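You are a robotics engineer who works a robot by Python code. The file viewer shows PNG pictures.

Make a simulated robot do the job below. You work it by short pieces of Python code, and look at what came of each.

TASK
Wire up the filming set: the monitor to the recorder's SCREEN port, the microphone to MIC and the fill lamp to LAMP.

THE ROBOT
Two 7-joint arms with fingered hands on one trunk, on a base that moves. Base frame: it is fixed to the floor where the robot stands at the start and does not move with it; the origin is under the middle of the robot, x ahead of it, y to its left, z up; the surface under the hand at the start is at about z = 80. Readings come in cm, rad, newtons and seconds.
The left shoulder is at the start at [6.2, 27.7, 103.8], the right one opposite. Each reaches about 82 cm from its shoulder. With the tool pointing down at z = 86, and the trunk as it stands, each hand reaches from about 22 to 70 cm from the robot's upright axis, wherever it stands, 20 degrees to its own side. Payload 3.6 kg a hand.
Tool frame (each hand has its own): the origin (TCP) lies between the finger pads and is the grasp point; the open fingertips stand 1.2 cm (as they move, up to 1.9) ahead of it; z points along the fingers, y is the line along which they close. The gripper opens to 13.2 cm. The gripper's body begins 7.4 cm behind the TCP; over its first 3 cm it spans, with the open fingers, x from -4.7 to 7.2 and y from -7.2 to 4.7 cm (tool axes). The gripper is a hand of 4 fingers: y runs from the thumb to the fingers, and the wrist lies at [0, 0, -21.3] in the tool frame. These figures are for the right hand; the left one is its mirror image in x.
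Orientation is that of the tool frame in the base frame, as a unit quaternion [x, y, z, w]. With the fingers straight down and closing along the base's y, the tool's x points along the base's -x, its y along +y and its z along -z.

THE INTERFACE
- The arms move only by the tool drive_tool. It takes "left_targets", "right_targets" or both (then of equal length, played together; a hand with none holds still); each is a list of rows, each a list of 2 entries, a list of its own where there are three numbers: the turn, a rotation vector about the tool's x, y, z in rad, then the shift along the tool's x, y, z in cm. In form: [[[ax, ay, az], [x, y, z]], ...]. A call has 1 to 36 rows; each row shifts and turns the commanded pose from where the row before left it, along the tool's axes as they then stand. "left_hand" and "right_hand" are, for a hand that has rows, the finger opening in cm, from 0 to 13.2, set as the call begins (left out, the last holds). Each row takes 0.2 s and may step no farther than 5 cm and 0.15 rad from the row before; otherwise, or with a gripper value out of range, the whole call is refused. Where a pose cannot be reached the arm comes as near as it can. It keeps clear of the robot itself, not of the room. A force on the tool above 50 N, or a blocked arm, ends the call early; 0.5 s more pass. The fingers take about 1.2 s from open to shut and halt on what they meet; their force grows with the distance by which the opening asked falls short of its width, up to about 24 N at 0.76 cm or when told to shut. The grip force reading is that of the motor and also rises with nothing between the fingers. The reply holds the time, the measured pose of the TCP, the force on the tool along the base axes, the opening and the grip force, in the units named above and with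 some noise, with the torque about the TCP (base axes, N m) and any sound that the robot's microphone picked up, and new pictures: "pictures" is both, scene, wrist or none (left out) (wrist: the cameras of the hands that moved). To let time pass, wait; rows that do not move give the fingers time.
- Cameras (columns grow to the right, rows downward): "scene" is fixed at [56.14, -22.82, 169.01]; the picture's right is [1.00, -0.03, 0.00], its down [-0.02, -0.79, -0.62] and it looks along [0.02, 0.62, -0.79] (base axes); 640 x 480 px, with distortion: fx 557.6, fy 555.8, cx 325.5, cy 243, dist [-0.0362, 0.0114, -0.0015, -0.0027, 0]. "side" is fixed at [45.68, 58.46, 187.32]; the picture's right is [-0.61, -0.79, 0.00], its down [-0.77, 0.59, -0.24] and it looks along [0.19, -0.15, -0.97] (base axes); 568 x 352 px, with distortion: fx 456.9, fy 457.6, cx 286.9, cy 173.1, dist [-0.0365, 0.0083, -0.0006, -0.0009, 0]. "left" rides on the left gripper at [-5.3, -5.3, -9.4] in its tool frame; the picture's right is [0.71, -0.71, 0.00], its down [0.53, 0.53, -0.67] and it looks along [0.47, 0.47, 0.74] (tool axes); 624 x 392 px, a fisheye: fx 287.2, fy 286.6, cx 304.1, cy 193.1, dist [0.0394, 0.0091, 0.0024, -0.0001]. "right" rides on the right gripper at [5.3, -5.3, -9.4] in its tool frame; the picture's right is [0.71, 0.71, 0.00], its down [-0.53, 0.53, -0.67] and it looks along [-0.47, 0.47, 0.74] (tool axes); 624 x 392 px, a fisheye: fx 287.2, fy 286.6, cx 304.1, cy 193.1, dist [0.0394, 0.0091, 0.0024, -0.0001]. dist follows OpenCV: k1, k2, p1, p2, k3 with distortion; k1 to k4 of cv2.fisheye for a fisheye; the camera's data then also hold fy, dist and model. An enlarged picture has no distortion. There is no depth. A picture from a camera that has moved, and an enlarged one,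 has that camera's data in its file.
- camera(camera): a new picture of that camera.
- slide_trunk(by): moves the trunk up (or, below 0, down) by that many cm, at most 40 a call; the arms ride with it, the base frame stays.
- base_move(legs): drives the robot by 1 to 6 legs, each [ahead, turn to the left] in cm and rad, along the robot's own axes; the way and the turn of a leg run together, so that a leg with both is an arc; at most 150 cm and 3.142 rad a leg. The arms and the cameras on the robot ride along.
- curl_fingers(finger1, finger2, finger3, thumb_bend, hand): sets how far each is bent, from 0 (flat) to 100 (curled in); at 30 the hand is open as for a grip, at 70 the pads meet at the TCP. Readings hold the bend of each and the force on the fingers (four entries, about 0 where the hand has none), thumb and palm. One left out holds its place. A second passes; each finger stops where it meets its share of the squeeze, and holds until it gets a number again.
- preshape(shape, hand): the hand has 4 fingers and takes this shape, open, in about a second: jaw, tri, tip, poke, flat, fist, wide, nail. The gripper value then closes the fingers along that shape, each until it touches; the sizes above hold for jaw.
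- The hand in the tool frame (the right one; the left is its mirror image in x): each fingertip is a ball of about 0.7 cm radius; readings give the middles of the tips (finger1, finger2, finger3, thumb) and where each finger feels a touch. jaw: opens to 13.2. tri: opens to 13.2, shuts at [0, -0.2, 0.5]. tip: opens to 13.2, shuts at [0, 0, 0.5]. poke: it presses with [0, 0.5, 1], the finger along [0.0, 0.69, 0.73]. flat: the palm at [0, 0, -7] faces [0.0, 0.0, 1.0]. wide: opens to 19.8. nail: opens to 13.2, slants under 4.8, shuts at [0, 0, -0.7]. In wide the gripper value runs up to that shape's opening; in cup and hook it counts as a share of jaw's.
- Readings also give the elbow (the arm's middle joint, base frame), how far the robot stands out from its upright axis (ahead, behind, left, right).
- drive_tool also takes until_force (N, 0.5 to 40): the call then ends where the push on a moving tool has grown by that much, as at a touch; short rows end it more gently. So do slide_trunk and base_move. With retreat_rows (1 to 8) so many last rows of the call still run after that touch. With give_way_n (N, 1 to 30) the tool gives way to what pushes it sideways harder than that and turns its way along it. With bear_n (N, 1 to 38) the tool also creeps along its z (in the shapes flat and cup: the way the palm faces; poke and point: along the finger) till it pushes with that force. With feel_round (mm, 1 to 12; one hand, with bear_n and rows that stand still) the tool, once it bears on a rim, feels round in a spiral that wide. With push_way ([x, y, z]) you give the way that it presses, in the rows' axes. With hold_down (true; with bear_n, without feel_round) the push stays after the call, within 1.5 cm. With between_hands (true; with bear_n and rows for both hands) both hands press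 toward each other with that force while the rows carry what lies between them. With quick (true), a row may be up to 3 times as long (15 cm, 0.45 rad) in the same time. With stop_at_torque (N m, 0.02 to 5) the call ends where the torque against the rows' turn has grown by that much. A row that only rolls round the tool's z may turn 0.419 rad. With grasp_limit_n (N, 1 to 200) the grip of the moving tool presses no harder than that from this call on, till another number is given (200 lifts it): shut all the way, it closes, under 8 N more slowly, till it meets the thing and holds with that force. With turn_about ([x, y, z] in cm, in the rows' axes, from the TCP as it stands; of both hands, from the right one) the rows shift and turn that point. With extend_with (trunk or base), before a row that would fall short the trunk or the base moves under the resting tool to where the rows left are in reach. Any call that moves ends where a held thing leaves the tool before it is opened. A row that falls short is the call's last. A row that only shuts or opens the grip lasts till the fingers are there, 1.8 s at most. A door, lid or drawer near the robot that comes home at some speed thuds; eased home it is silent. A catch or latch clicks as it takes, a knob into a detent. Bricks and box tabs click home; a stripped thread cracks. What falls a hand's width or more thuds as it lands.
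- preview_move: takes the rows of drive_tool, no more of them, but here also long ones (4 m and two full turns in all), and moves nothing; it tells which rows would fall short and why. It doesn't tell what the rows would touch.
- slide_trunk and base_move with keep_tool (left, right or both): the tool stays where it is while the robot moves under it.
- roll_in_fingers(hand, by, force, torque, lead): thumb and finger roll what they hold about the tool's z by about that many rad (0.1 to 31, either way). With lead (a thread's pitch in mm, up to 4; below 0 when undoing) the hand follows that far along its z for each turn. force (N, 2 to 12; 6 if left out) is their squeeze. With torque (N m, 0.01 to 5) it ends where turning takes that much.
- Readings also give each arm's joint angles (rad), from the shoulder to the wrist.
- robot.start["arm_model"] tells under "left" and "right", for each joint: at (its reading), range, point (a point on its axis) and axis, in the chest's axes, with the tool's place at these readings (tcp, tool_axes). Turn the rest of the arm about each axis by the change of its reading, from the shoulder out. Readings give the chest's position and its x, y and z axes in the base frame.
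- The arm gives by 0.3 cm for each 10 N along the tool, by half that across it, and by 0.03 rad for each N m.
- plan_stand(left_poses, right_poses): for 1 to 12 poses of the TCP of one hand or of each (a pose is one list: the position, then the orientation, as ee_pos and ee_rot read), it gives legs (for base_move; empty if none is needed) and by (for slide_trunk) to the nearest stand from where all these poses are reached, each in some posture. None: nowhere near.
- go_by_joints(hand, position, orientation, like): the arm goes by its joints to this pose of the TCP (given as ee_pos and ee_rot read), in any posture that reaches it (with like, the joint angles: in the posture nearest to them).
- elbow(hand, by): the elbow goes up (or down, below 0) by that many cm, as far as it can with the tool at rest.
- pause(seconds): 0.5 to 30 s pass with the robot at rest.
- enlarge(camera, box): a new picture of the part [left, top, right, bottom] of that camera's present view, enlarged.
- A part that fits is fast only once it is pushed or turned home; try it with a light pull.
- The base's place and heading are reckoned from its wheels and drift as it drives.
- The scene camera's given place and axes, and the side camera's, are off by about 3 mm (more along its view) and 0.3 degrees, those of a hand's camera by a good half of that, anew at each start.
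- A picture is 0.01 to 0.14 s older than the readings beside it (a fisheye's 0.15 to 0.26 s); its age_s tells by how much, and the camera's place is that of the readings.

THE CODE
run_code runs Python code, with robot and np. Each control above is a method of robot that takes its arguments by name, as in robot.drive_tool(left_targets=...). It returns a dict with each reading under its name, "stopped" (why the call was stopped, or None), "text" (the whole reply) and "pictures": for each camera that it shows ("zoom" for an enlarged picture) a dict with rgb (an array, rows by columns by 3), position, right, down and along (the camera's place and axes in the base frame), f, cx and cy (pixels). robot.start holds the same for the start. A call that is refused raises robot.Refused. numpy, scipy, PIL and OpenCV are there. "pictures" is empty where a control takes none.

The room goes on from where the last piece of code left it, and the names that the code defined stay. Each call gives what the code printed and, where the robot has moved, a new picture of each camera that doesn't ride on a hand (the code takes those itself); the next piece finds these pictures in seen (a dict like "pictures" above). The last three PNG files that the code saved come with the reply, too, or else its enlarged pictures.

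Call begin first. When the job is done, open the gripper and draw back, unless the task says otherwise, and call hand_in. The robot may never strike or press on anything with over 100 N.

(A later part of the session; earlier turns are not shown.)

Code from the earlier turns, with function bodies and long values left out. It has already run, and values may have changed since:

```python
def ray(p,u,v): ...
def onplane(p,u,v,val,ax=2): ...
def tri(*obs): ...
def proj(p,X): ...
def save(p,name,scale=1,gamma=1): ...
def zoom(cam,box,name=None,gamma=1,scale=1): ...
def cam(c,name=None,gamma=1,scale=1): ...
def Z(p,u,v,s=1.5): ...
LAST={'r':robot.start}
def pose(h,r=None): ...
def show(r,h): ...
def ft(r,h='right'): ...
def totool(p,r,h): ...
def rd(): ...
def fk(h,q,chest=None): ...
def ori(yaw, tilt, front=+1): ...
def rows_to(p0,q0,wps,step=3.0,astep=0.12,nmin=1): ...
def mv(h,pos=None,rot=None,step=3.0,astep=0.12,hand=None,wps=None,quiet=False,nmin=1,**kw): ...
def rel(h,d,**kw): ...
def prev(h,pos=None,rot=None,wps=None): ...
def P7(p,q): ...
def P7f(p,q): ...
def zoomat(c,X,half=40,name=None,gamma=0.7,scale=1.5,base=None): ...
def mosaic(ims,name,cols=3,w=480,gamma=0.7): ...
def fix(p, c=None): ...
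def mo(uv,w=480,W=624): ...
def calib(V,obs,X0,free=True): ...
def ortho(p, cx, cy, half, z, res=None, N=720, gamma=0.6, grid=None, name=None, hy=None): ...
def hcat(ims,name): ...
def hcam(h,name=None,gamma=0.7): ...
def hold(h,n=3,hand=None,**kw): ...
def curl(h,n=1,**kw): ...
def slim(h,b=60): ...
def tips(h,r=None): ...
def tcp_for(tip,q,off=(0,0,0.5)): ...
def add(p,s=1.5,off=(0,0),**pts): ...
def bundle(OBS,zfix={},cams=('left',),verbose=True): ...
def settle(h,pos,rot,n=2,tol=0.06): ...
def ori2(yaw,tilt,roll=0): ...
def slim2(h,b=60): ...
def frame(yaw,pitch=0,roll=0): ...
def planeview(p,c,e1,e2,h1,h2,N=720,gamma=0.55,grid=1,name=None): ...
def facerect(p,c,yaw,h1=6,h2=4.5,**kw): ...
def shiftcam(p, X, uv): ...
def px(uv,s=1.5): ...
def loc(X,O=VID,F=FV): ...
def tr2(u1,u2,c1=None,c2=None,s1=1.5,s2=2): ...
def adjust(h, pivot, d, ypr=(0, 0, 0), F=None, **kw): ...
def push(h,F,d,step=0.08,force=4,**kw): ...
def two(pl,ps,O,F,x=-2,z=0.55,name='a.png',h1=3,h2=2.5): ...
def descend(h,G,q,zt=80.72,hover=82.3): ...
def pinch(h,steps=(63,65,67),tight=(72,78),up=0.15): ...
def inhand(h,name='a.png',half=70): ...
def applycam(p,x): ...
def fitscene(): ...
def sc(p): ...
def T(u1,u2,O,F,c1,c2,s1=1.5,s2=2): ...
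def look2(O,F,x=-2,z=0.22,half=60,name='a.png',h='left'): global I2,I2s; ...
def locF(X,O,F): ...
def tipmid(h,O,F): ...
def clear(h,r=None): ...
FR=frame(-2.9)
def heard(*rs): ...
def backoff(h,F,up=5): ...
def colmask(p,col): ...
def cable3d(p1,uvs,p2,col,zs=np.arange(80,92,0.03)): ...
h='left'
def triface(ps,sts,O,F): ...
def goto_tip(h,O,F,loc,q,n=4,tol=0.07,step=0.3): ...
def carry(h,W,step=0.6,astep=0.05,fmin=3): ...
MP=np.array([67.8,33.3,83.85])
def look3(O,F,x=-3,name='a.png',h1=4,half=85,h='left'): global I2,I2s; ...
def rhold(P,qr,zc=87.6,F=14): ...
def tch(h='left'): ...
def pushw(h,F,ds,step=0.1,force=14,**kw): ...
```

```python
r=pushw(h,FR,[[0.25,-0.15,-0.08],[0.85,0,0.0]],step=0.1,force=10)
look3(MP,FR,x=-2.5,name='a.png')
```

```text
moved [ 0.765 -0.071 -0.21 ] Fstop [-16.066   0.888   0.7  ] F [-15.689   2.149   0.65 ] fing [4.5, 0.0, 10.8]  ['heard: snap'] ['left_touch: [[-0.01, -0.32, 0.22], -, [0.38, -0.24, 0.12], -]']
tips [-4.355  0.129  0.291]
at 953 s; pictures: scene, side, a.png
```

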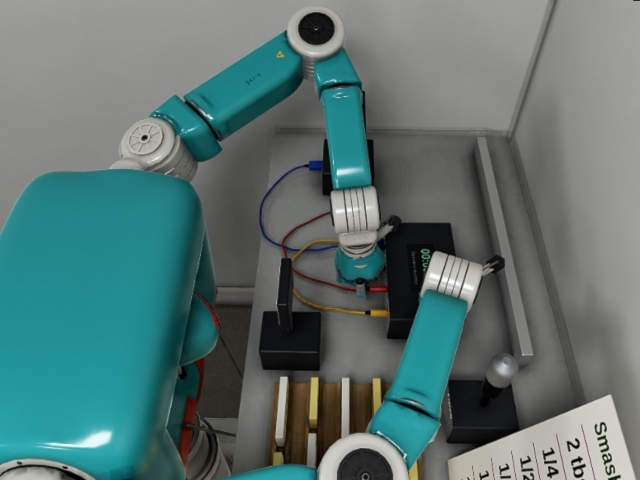

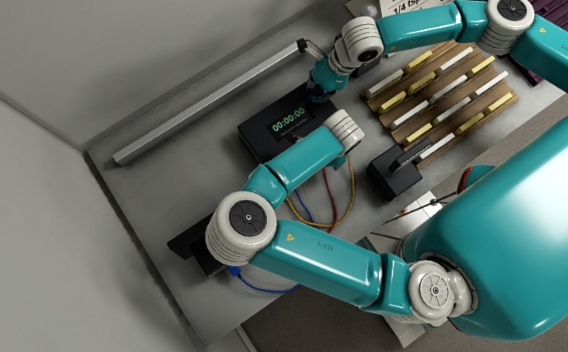

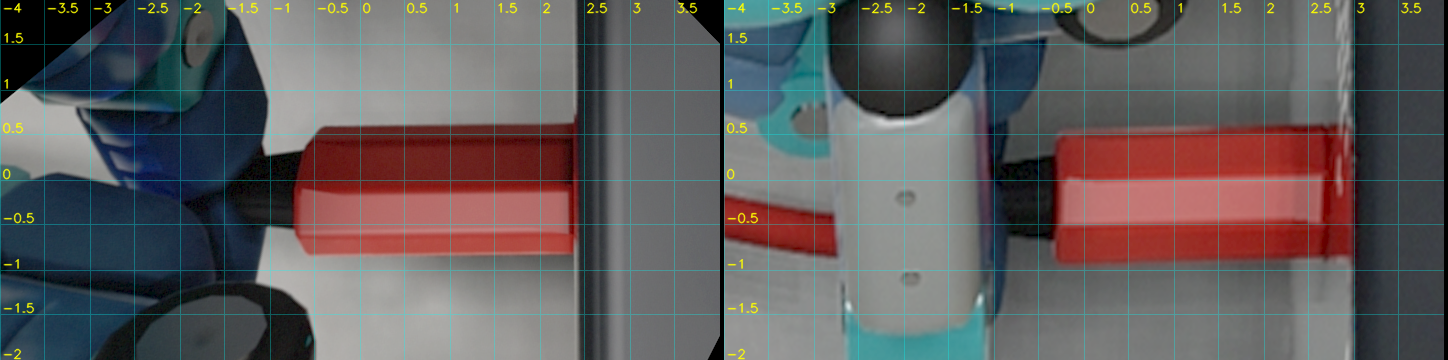

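```python
for i in range(3):
    r=push(h,FR,[-0.8,0,0.3],step=0.2,force=40)
    if not r['stopped']: break
r=push(h,FR,[-0.5,0,6],step=0.8,force=4)
for i in range(3):
    r=mv('right',[76.5,26,98],ori2(70,30),step=0.8)
    if not r['stopped']: break
r=mv(h,[60,40,103],ori2(-10,6),step=1.2,until_force=4);clear(h)
IS=sc(zoomat('scene',[58,42,82],150,'a.png'));ID=zoomat('side',[58,45,82],110,'b.png');hcam('left','c.png')
```

```text
t=954.5 left pos [63.35 33.7  84.33] z [ 0.095 -0.001 -0.996] y [-0.994  0.049 -0.095] F [-3.7, -0.2, 2.4] w 3.3 g 0.1 elb [56.54, 59.53, 117.98] stop stopped in row 5 (left hand): the held thing left the tool; the commanded pose is now the measured one
moved [-0.133 -0.147  0.1  ] Fstop [-3.685 -0.387  2.4  ] F [-2.937  0.652  1.37 ] fing [0.0, 0.0, 0.0, 0.1, 0.0, 0.1] stopped in row 5 (left hand): the held thing left the tool;  []
moved [-0.656  0.097  0.35 ] Fstop [-0.289 -0.215  0.8  ] F [ 0.006 -0.12  -0.43 ] fing [0.0, 0.0, 0.1, 0.0, 0.1, 0.0]  []
moved [-0.491  0.195  5.98 ] Fstop [-0.075 -0.504  0.8  ] F [ 0.058 -0.358  0.13 ] fing [0.0, 0.0, 0.0, 0.1, 0.0, 0.0]  []
t=961.6 right pos [76.83 27.33 88.76] z [ 0.152  0.415 -0.897] y [-0.305 -0.844 -0.441] F [-0.5, -0.7, -0.2] w 3.47 g 0.0 elb [59.72, -6.84, 106.99] stop stopped in row 4 (right hand): the held thing left the tool; the commanded pose is now the measured one
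t=964.4 right pos [76.34 26.02 97.87] z [ 0.172  0.466 -0.868] y [-0.295 -0.816 -0.497] F [-0.3, 0.7, -0.1] w 3.5 g 0.0 elb [60.27, -9.4, 110.88] stop None
t=970.4 left pos [ 59.91  40.08 102.96] z [ 0.103 -0.018 -0.994] y [-0.979  0.173 -0.105] F [-0.5, -0.2, -0.3] w 3.26 g 0.1 elb [45.32, 66.85, 124.2] stop None
   clear []
at 970 s; pictures: scene, side, a.png, b.png, c.png
```

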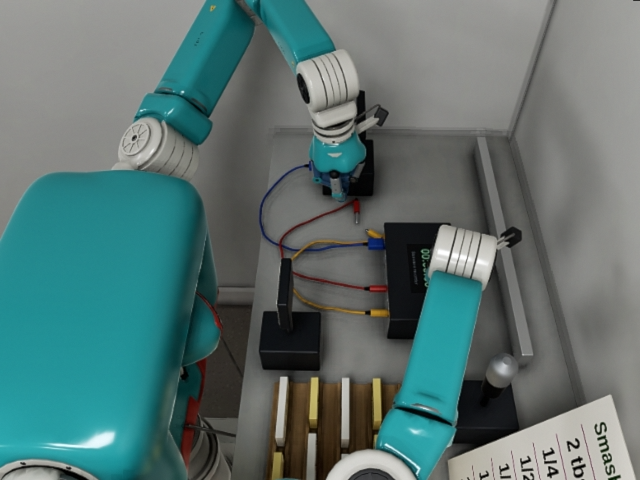

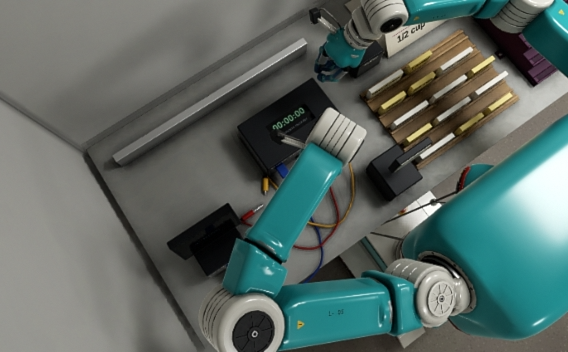

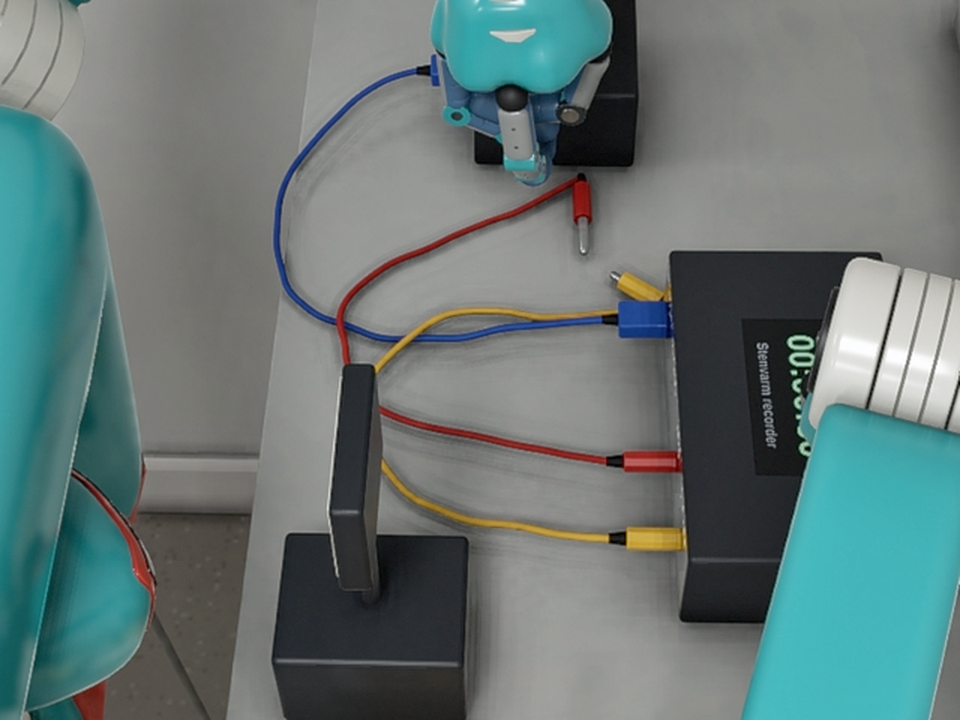

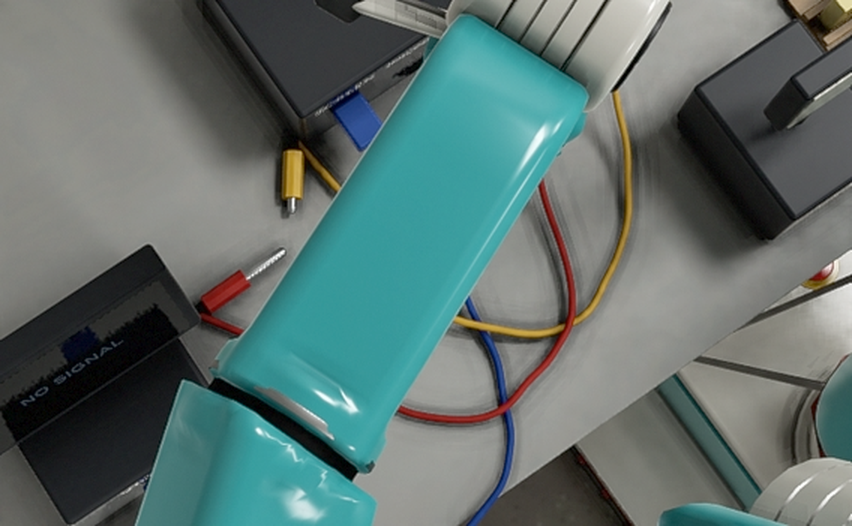

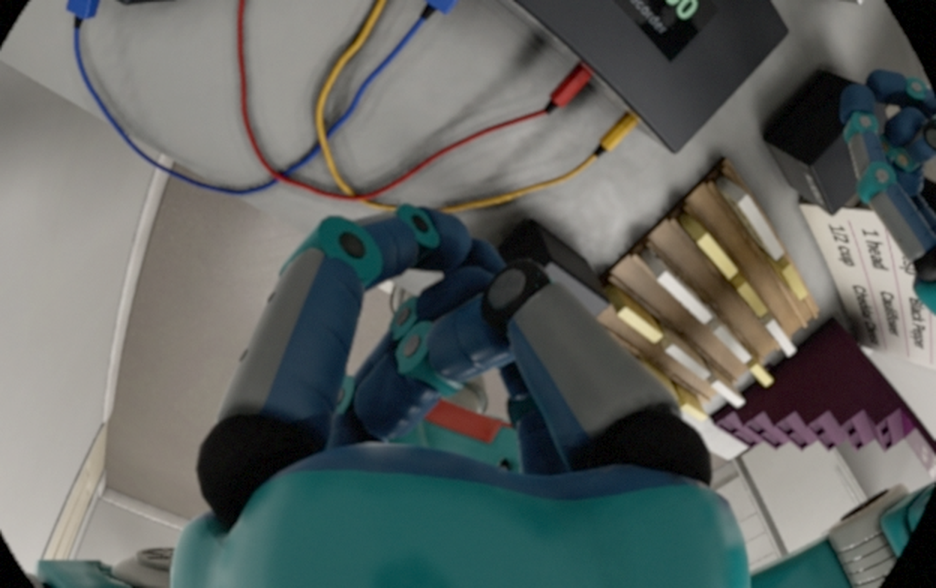

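```python
for w in [([71,18,108],ori2(60,32)),([66,8,114],ori2(40,32)),([61,-8,113],ori2(10,32))]:
    r=mv('right',*w,step=1.5,until_force=5,quiet=True);clear('right')
r=curl(h,2,finger1=57,finger3=57)
r=mv(h,[60,33,93],ori2(-12,5),step=1.2,until_force=4);clear(h)
IY=hcam('left','a.png');IS=sc(zoomat('scene',[60,32,83],80,'b.png'))
```

```text
clear ['elbow-purple2:4.1']
   clear []
   clear []
t=997.0 left pos [60.15 32.77 92.87] z [ 0.089 -0.018 -0.996] y [-0.974  0.209 -0.091] F [-0.1, -0.7, -0.4] w 4.27 g 0.1 elb [53.55, 60.72, 122.09] stop None
   clear ['hand-lamp head:4.2']
at 997 s; pictures: scene, side, a.png, b.png
```

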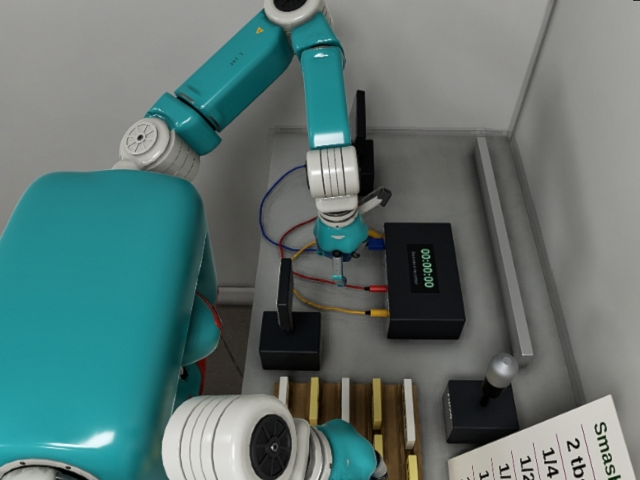

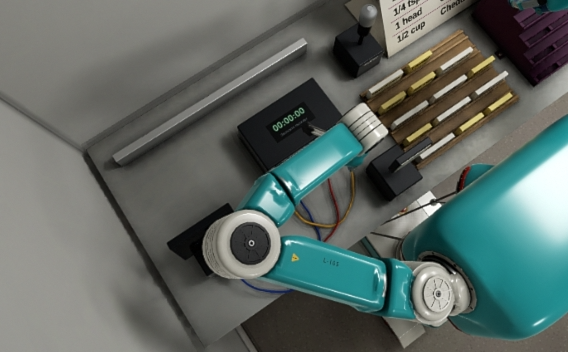

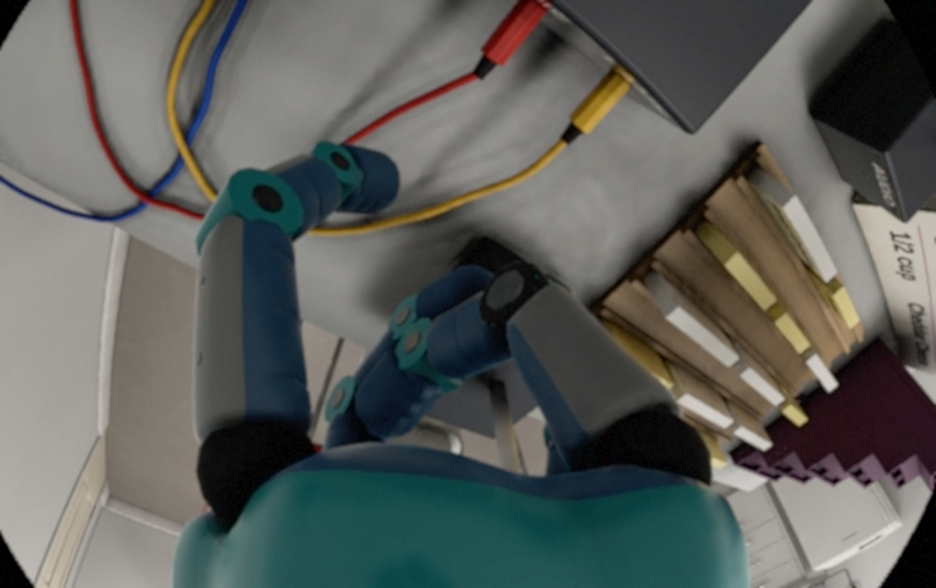

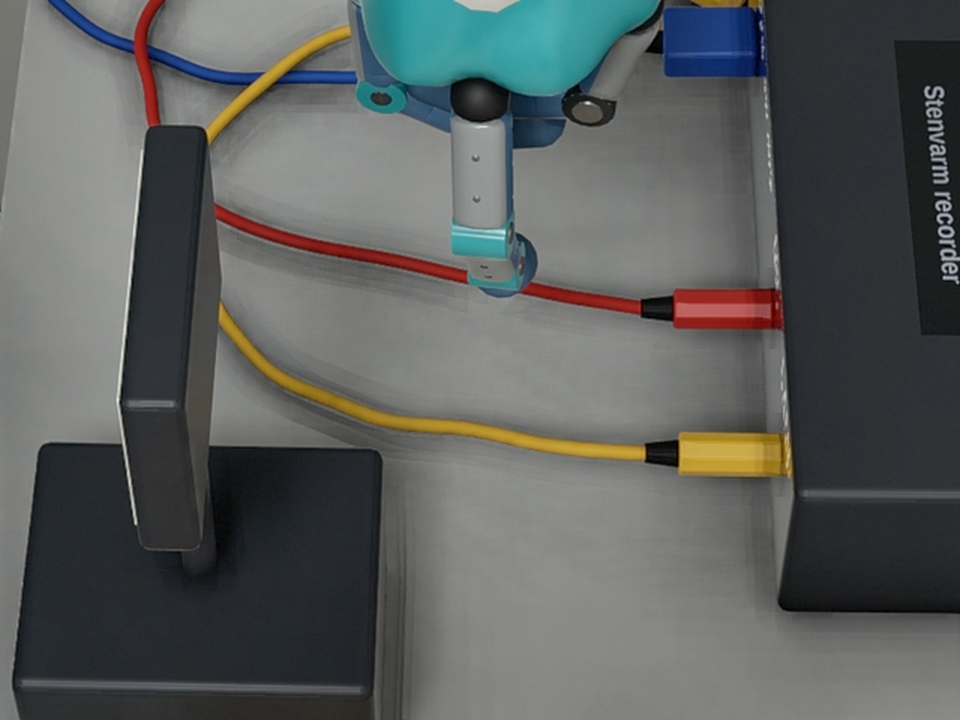

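```python
o=cable3d(IY,[(470/1.5,78/1.5),(440/1.5,91/1.5),(410/1.5,105/1.5),(380/1.5,122/1.5),(352/1.5,140/1.5)],IS,'r')
ID=zoomat('side',[75,14,83],70,'a.png');IS2=sc(zoomat('scene',[75,14,83],90,'b.png'))
ortho(IS2,77,14,12,86.7,name='c.png')
```

```text
(313.3333333333333, 52.0) [63.675 33.449 83.825] 0.5700000000000216
(293.3333333333333, 60.666666666666664) [62.421 34.143 83.27 ] 0.6000000000000227
(273.3333333333333, 70.0) [61.056 34.889 82.7  ] 0.5400000000000205
(253.33333333333334, 81.33333333333333) None 
(234.66666666666666, 93.33333333333333) [57.859 36.411 81.77 ] 0.6000000000000227
at 997 s; pictures: a.png, b.png, c.png
```

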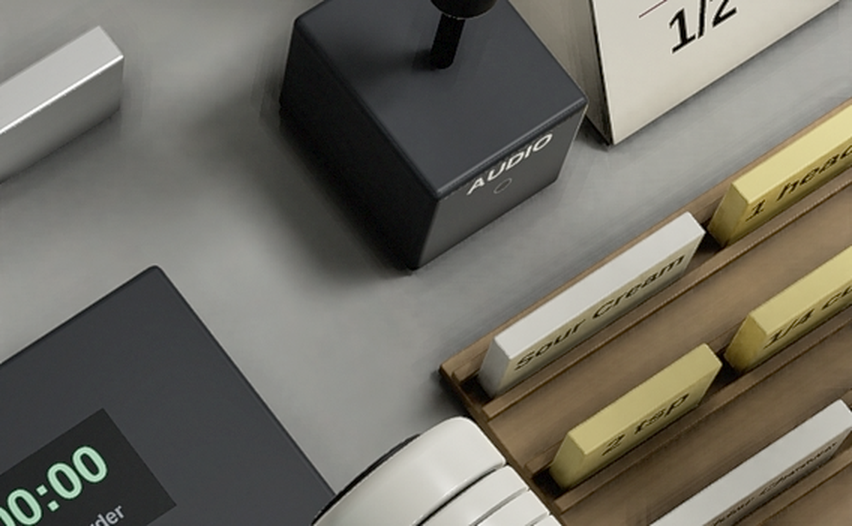

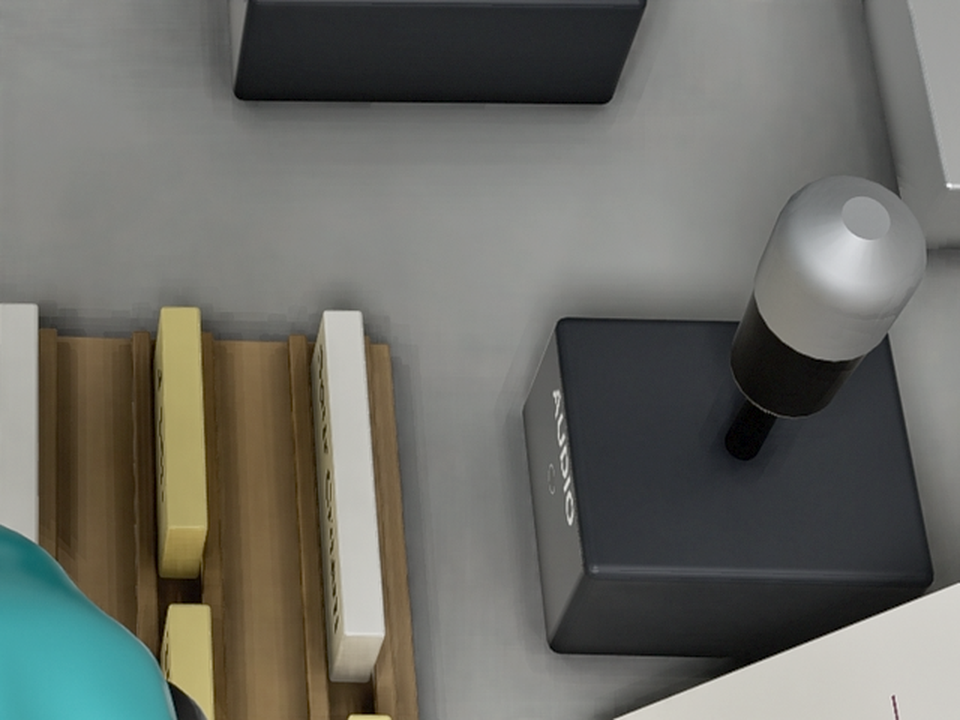

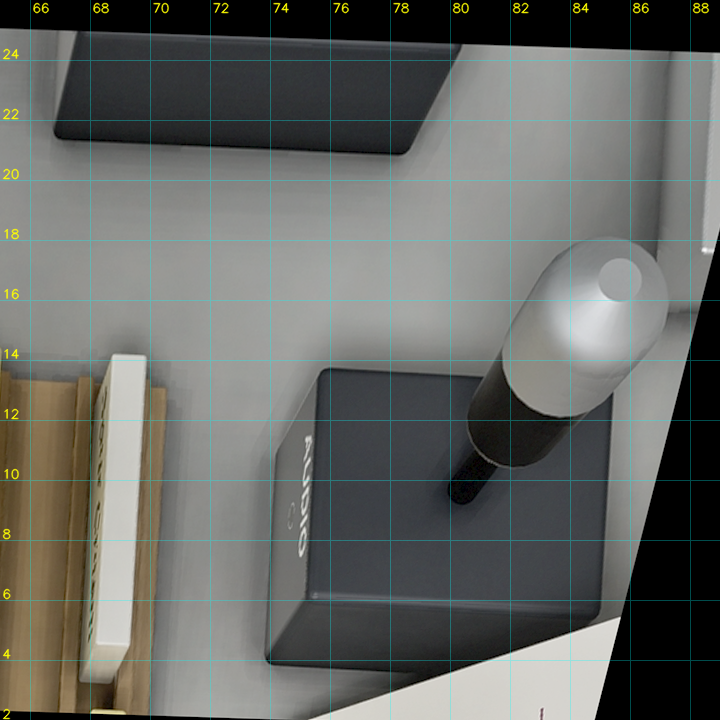

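```python
q=ori2(-28,5);G=np.array([61.5,34.65,81.8])
r=mv(h,tcp_for(G+[0,0,5],q),q,step=1.0,until_force=4,quiet=True)
r=mv(h,tcp_for(G,q),q,step=0.4,until_force=3);clear(h)
for b in (63,68,71,73):
    r=curl(h,1,finger1=b,finger3=b);print(b,r[h+'_fingertips'][0],r[h+'_fingertips'][2],r[h+'_finger forces'],r[h+'_contact_force'])
hcam('left','a.png')
r=mv(h,[57.5,37.5,87],ori2(-30,0),step=0.4,until_force=2.5);rd();print(LAST['r'][h+'_mean force']);clear(h)
hcam('left','b.png');zoomat('scene',[58,42,84],130,'c.png')
```

```text
t=1003.2 left pos [61.29 34.55 82.23] z [ 0.076 -0.038 -0.996] y [-0.879  0.469 -0.085] F [0.4, 0.0, -0.3] w 4.27 g 0.0 elb [55.91, 61.33, 115.6] stop None
   clear ['wrist-lamp head:5.2']
63 [-1.95, -0.02, 0.54] [1.91, -0.02, 0.5] [0.0, 0.0, 0.0, 0.0, 0.0, 0.1] [0.5, 0.2, 0.9]
68 [-0.97, 0.04, 0.51] [1.02, -0.01, 0.53] [0.0, 0.0, 0.0, 0.0, 0.1, 0.0] [-0.6, -0.2, -0.3]
71 [-0.58, 0.02, 0.47] [0.64, 0.04, 0.52] [0.0, 0.0, 0.0, 0.0, 0.0, 0.0] [-0.4, -0.1, -0.9]
73 [-0.54, -0.07, 0.43] [0.59, 0.01, 0.29] [0.0, 0.1, 0.0, 0.0, 0.1, 0.0] [0.1, 0.2, -0.4]
t=1011.1 left pos [57.62 37.54 87.23] z [ 0.001 -0.009 -1.   ] y [-0.868  0.496 -0.005] F [-0.3, 0.2, -0.8] w 3.32 g 0.0 elb [52.04, 64.22, 119.22] stop None
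[0.06, -0.64, -0.32]
   clear []
at 1012 s; pictures: scene, side, a.png, b.png, c.png
```

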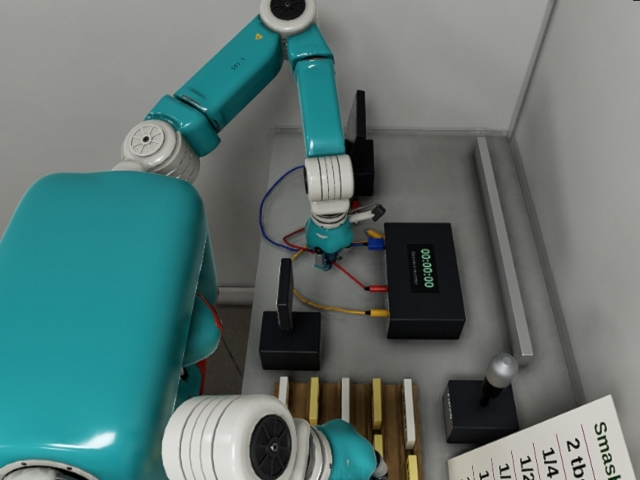

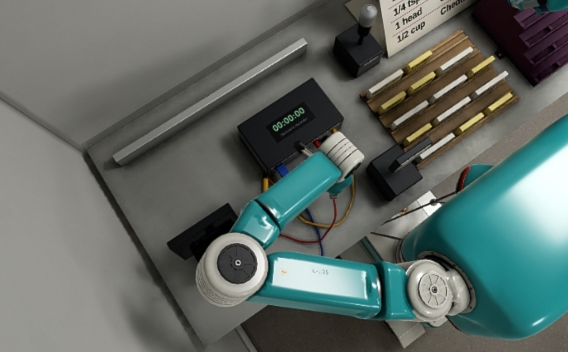

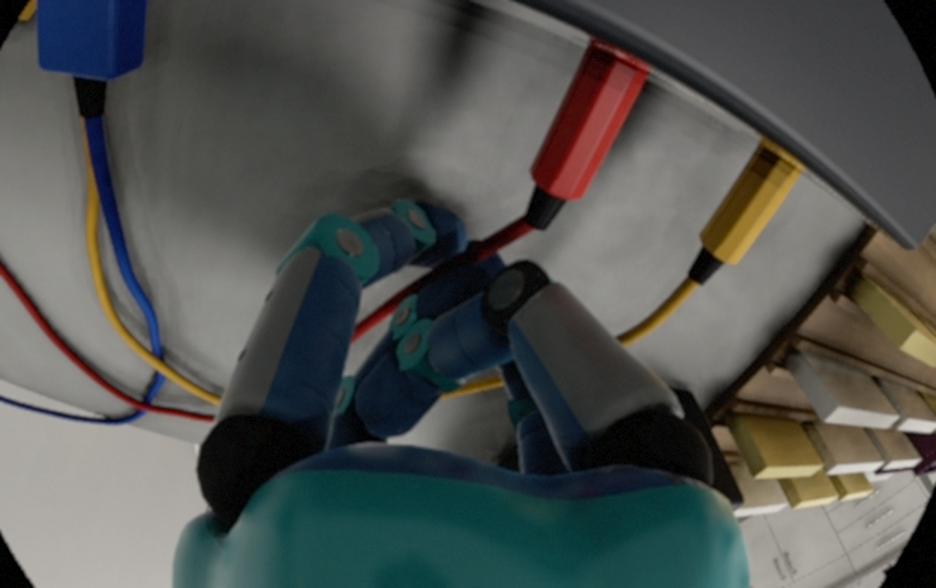

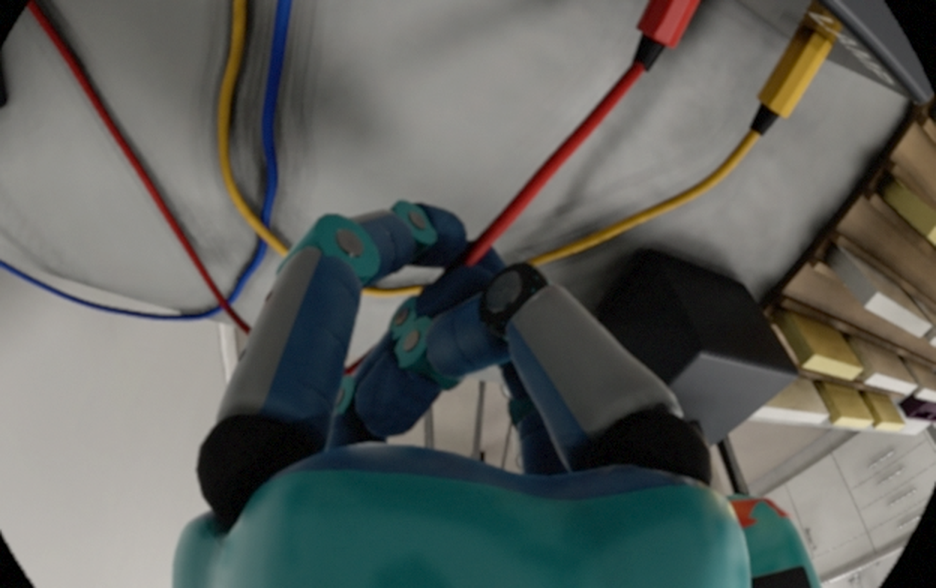

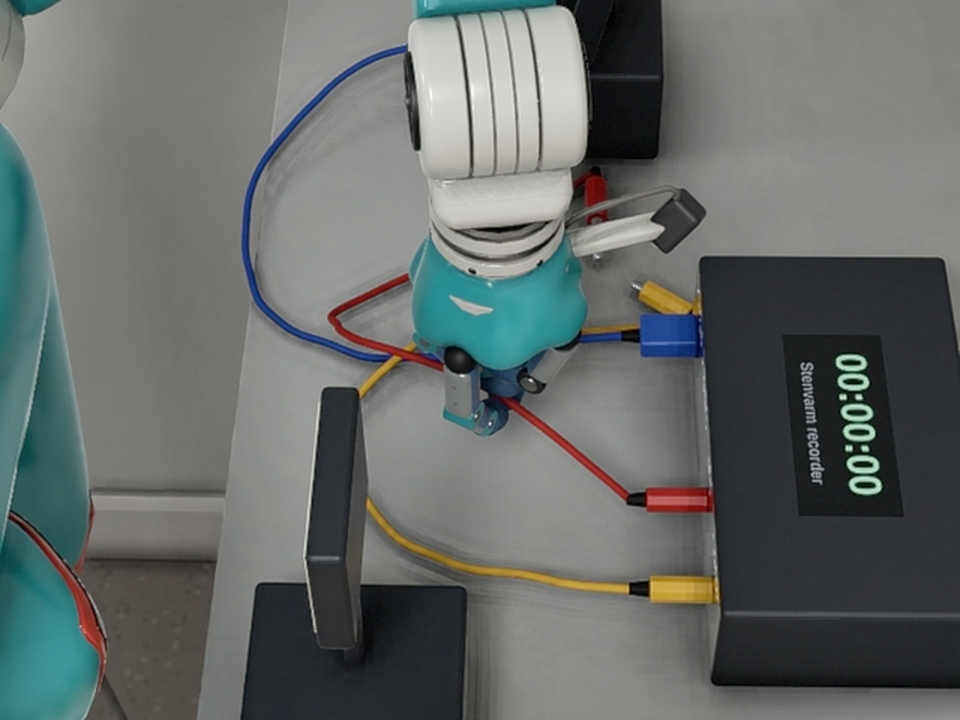

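```python
W=[([57,43,95],ori2(-50,-5)),([59,46,104],ori2(-65,-5)),([61,43,111],ori2(-65,0))]
prev(h,wps=W)
for i,w in enumerate(W):
    r=mv(h,*w,step=0.5,astep=0.05,until_force=2.5,quiet=True);rd();print(pose(h)[0],LAST['r'][h+'_mean force'],heard(r));clear(h)
    zoomat('scene',[60,42,90],170,'abc'[i]+'.png')
    if r['stopped']: break
```

```text
every row is in reach
left fingertips at the last pose, as now bent (base frame): [[61.4, 43.1, 110.6], [61.2, 42.3, 113.1], [60.5, 42.7, 110.6], [60.0, 45.0, 114.7]]
[57.05 43.05 94.9 ] [0.45, -0.42, -0.36] []
   clear []
t=1021.4 left pos [ 58.87  45.85 103.63] z [-0.032  0.081 -0.996] y [-0.426  0.9    0.087] F [0.6, -0.2, -0.9] w 3.29 g 0.1 elb [43.37, 68.05, 123.29] stop stopped in row 20 (left hand): the force on the tool changed by as much as was asked; the commanded pose now lies on the row's line, as far along as the tool got
[ 58.89  45.86 103.61] [0.3, 0.22, -1.04] []
   clear []
at 1022 s; pictures: scene, side, a.png, b.png
```

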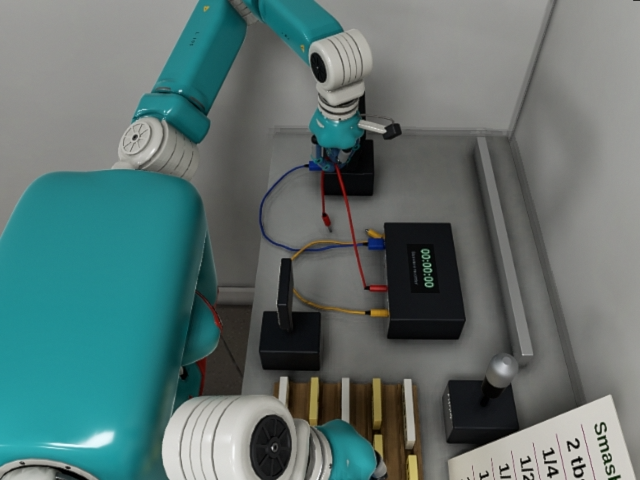

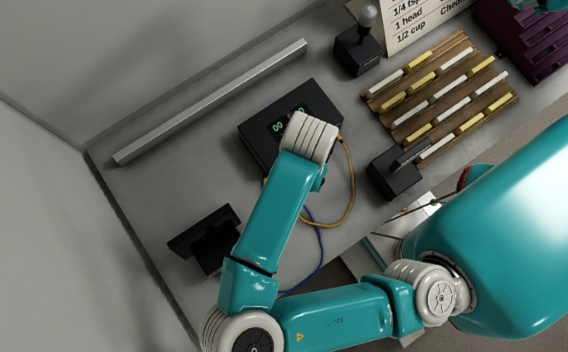

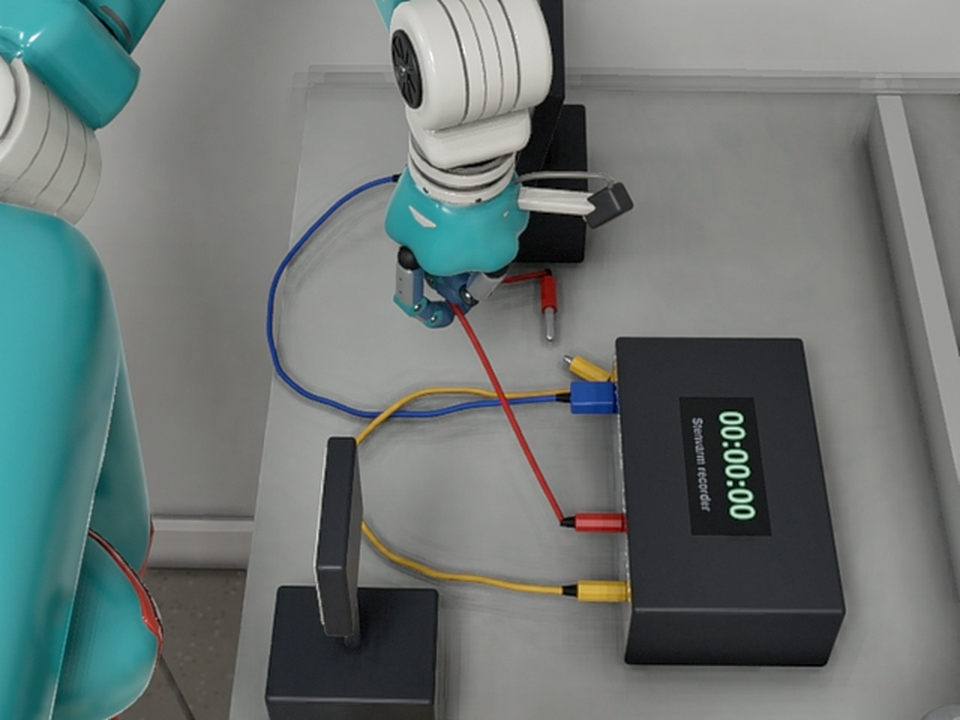

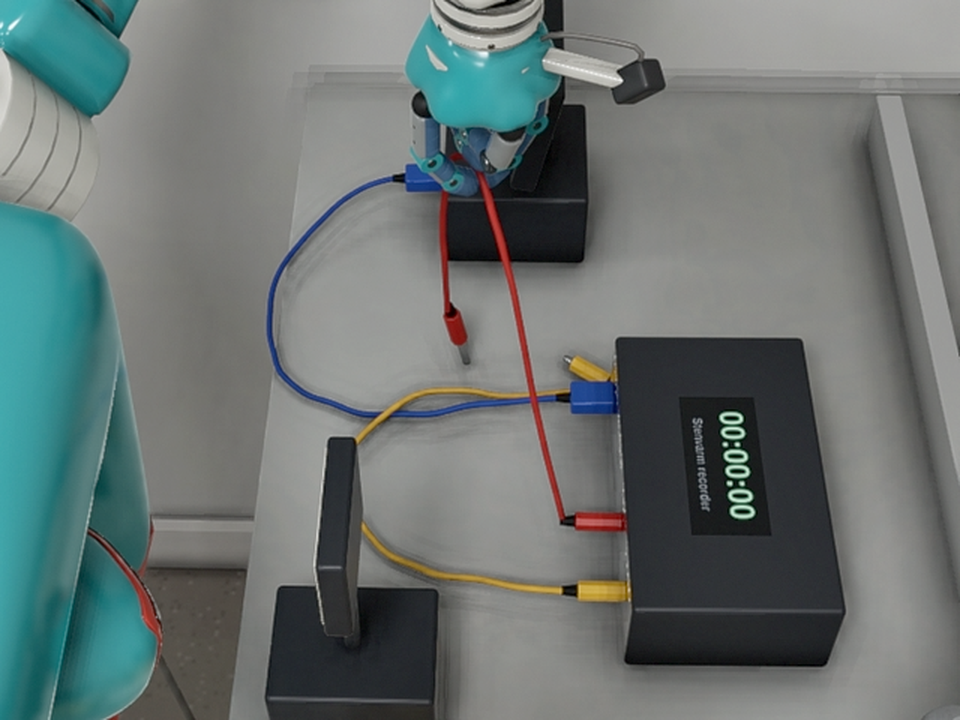

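```python
W=[([62,42,110.5],ori2(-75,0)),([72,37,110],ori2(-90,3)),([80,27,106],ori2(-95,5))]
prev(h,wps=W+[([86.5,20,100],ori2(-95,5))])
for i,w in enumerate(W):
    r=mv(h,*w,step=0.5,astep=0.05,until_force=4.5,quiet=True);rd();print(pose(h)[0],LAST['r'][h+'_mean force'],heard(r));clear(h)
    zoomat('scene',[72,36,92],170,'abc'[i]+'.png')
    if r['stopped']: break
```

```text
every row is in reach
left fingertips at the last pose, as now bent (base frame): [[87.0, 19.9, 99.7], [86.5, 19.5, 102.3], [86.1, 20.0, 99.7], [86.8, 22.6, 103.6]]
t=1025.2 left pos [ 60.35  43.95 106.8 ] z [-0.013  0.048 -0.999] y [-0.348  0.936  0.05 ] F [0.6, -1.1, -2.1] w 3.37 g 0.1 elb [44.75, 66.78, 124.27] stop stopped in row 10 (left hand): the force on the tool changed by as much as was asked; the commanded pose now lies on the row's line, as far along as the tool got
[ 60.39  43.96 106.81] [0.0, -1.05, -2.68] []
   clear []
at 1026 s; pictures: scene, side, a.png
```

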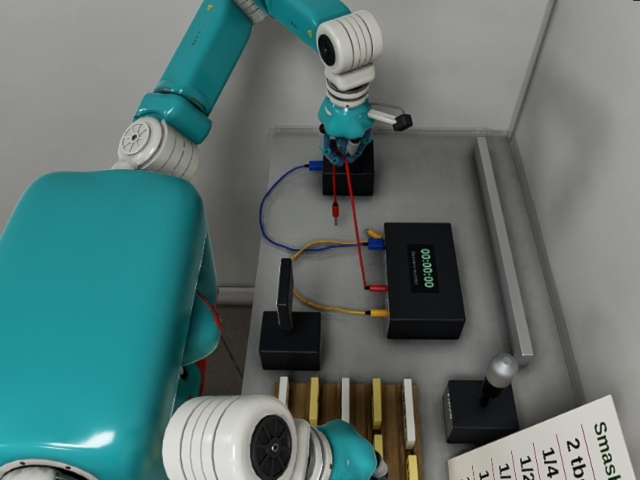

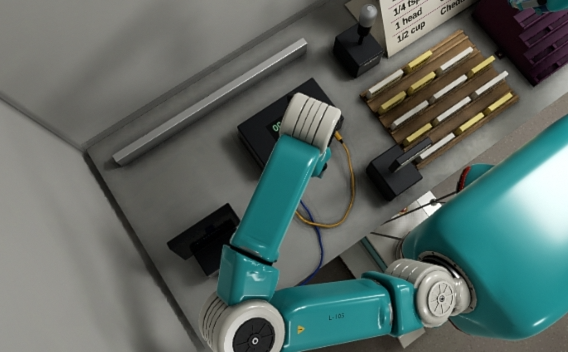

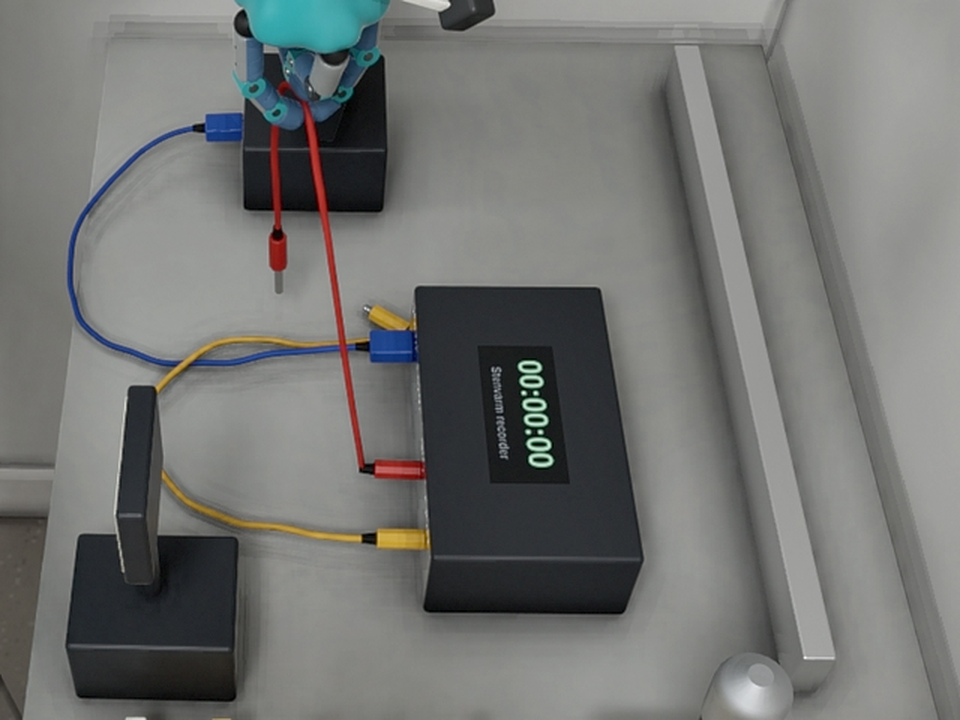

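```python
A=np.array([63.9,33.4,83.85])
def sph(x,y,r=24.6): return [x,y,A[2]+np.sqrt(r*r-(x-A[0])**2-(y-A[1])**2)+0.4]
W=[(sph(60,39),ori2(-50,0)),(sph(60,32),ori2(5,3)),(sph(61.5,25),ori2(50,3)),(sph(67,21.5),ori2(75,3))]
print([np.round(w[0],1) for w in W])
prev(h,wps=W+[(sph(75,21.5),ori2(80,3))])
for i,w in enumerate(W):
    r=mv(h,*w,step=0.6,astep=0.06,until_force=4,quiet=True);rd();print(pose(h)[0],LAST['r'][h+'_mean force'],heard(r));clear(h)
    if i>0: zoomat('scene',[66,30,92],170,'aabc'[i]+'.png')
    if r['stopped']: break
```

```text
[array([ 60. ,  39. , 107.9]), array([ 60. ,  32. , 108.5]), array([ 61.5,  25. , 107.2]), array([ 67. ,  21.5, 105.6])]
every row is in reach
left fingertips at the last pose, as now bent (base frame): [[74.3, 21.7, 102.2], [75.0, 22.0, 104.8], [75.5, 21.5, 102.2], [74.5, 19.1, 106.3]]
[ 60.02  39.07 107.91] [0.27, 0.07, -0.71] []
   clear []
[ 59.92  31.95 108.49] [0.09, 0.31, -1.3] []
   clear []
[ 61.65  25.11 107.37] [-0.22, 0.27, -1.09] []
   clear []
[ 66.83  21.39 105.6 ] [-0.39, 0.42, -0.86] []
   clear []
at 1045 s; pictures: scene, side, a.png, b.png, c.png
```

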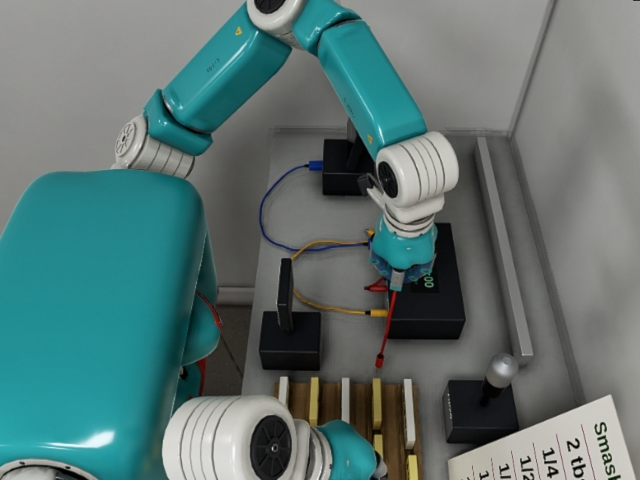

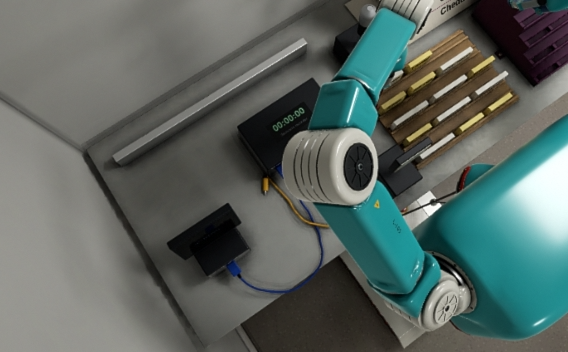

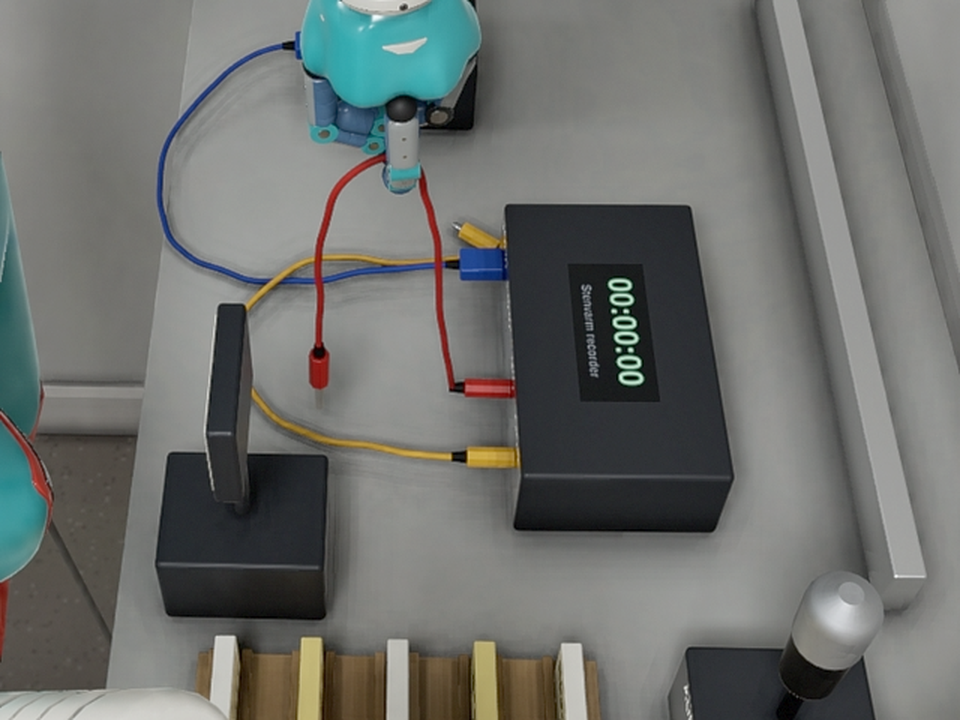

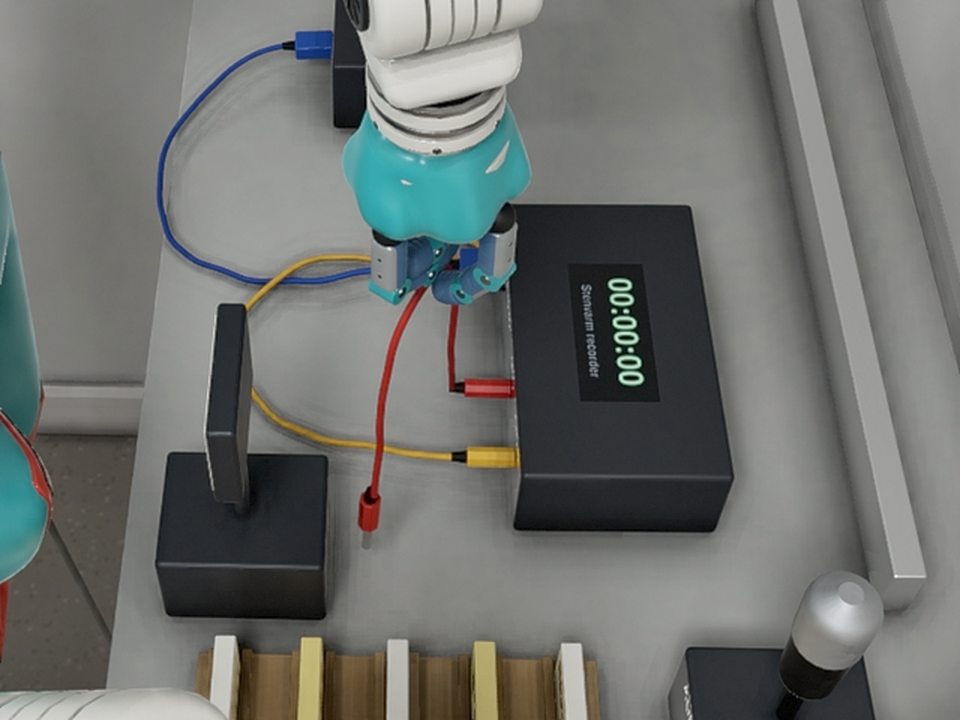

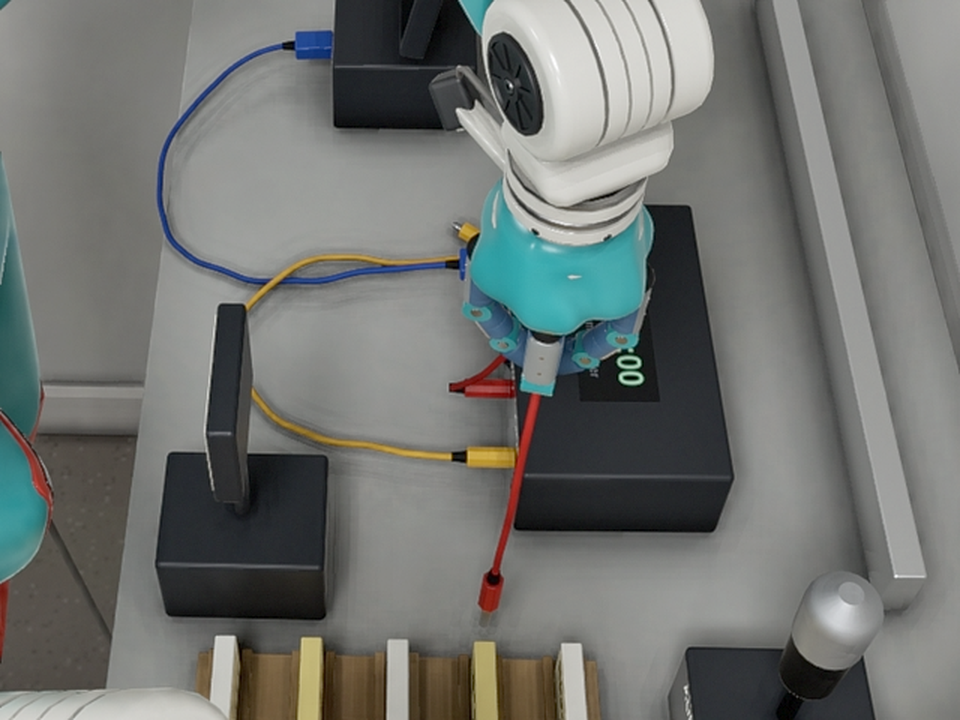

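```python
W=[(sph(70,24),ori2(85,3)),(sph(77,24.5),ori2(92,3))]
for i,w in enumerate(W):
    r=mv(h,*w,step=0.5,astep=0.06,until_force=4,quiet=True);rd();print(pose(h)[0],LAST['r'][h+'_mean force'],heard(r));clear(h)
    if r['stopped']: break
IS=sc(zoomat('scene',[72,24,88],110,'a.png'));IY=hcam('left','b.png');hcam('right','c.png')
```

```text
[ 70.05  23.89 105.93] [-0.23, -0.14, -0.29] []
   clear []
[ 76.96  24.5  103.05] [-0.45, 0.11, -0.46] []
   clear []
at 1053 s; pictures: scene, side, a.png, b.png, c.png
```

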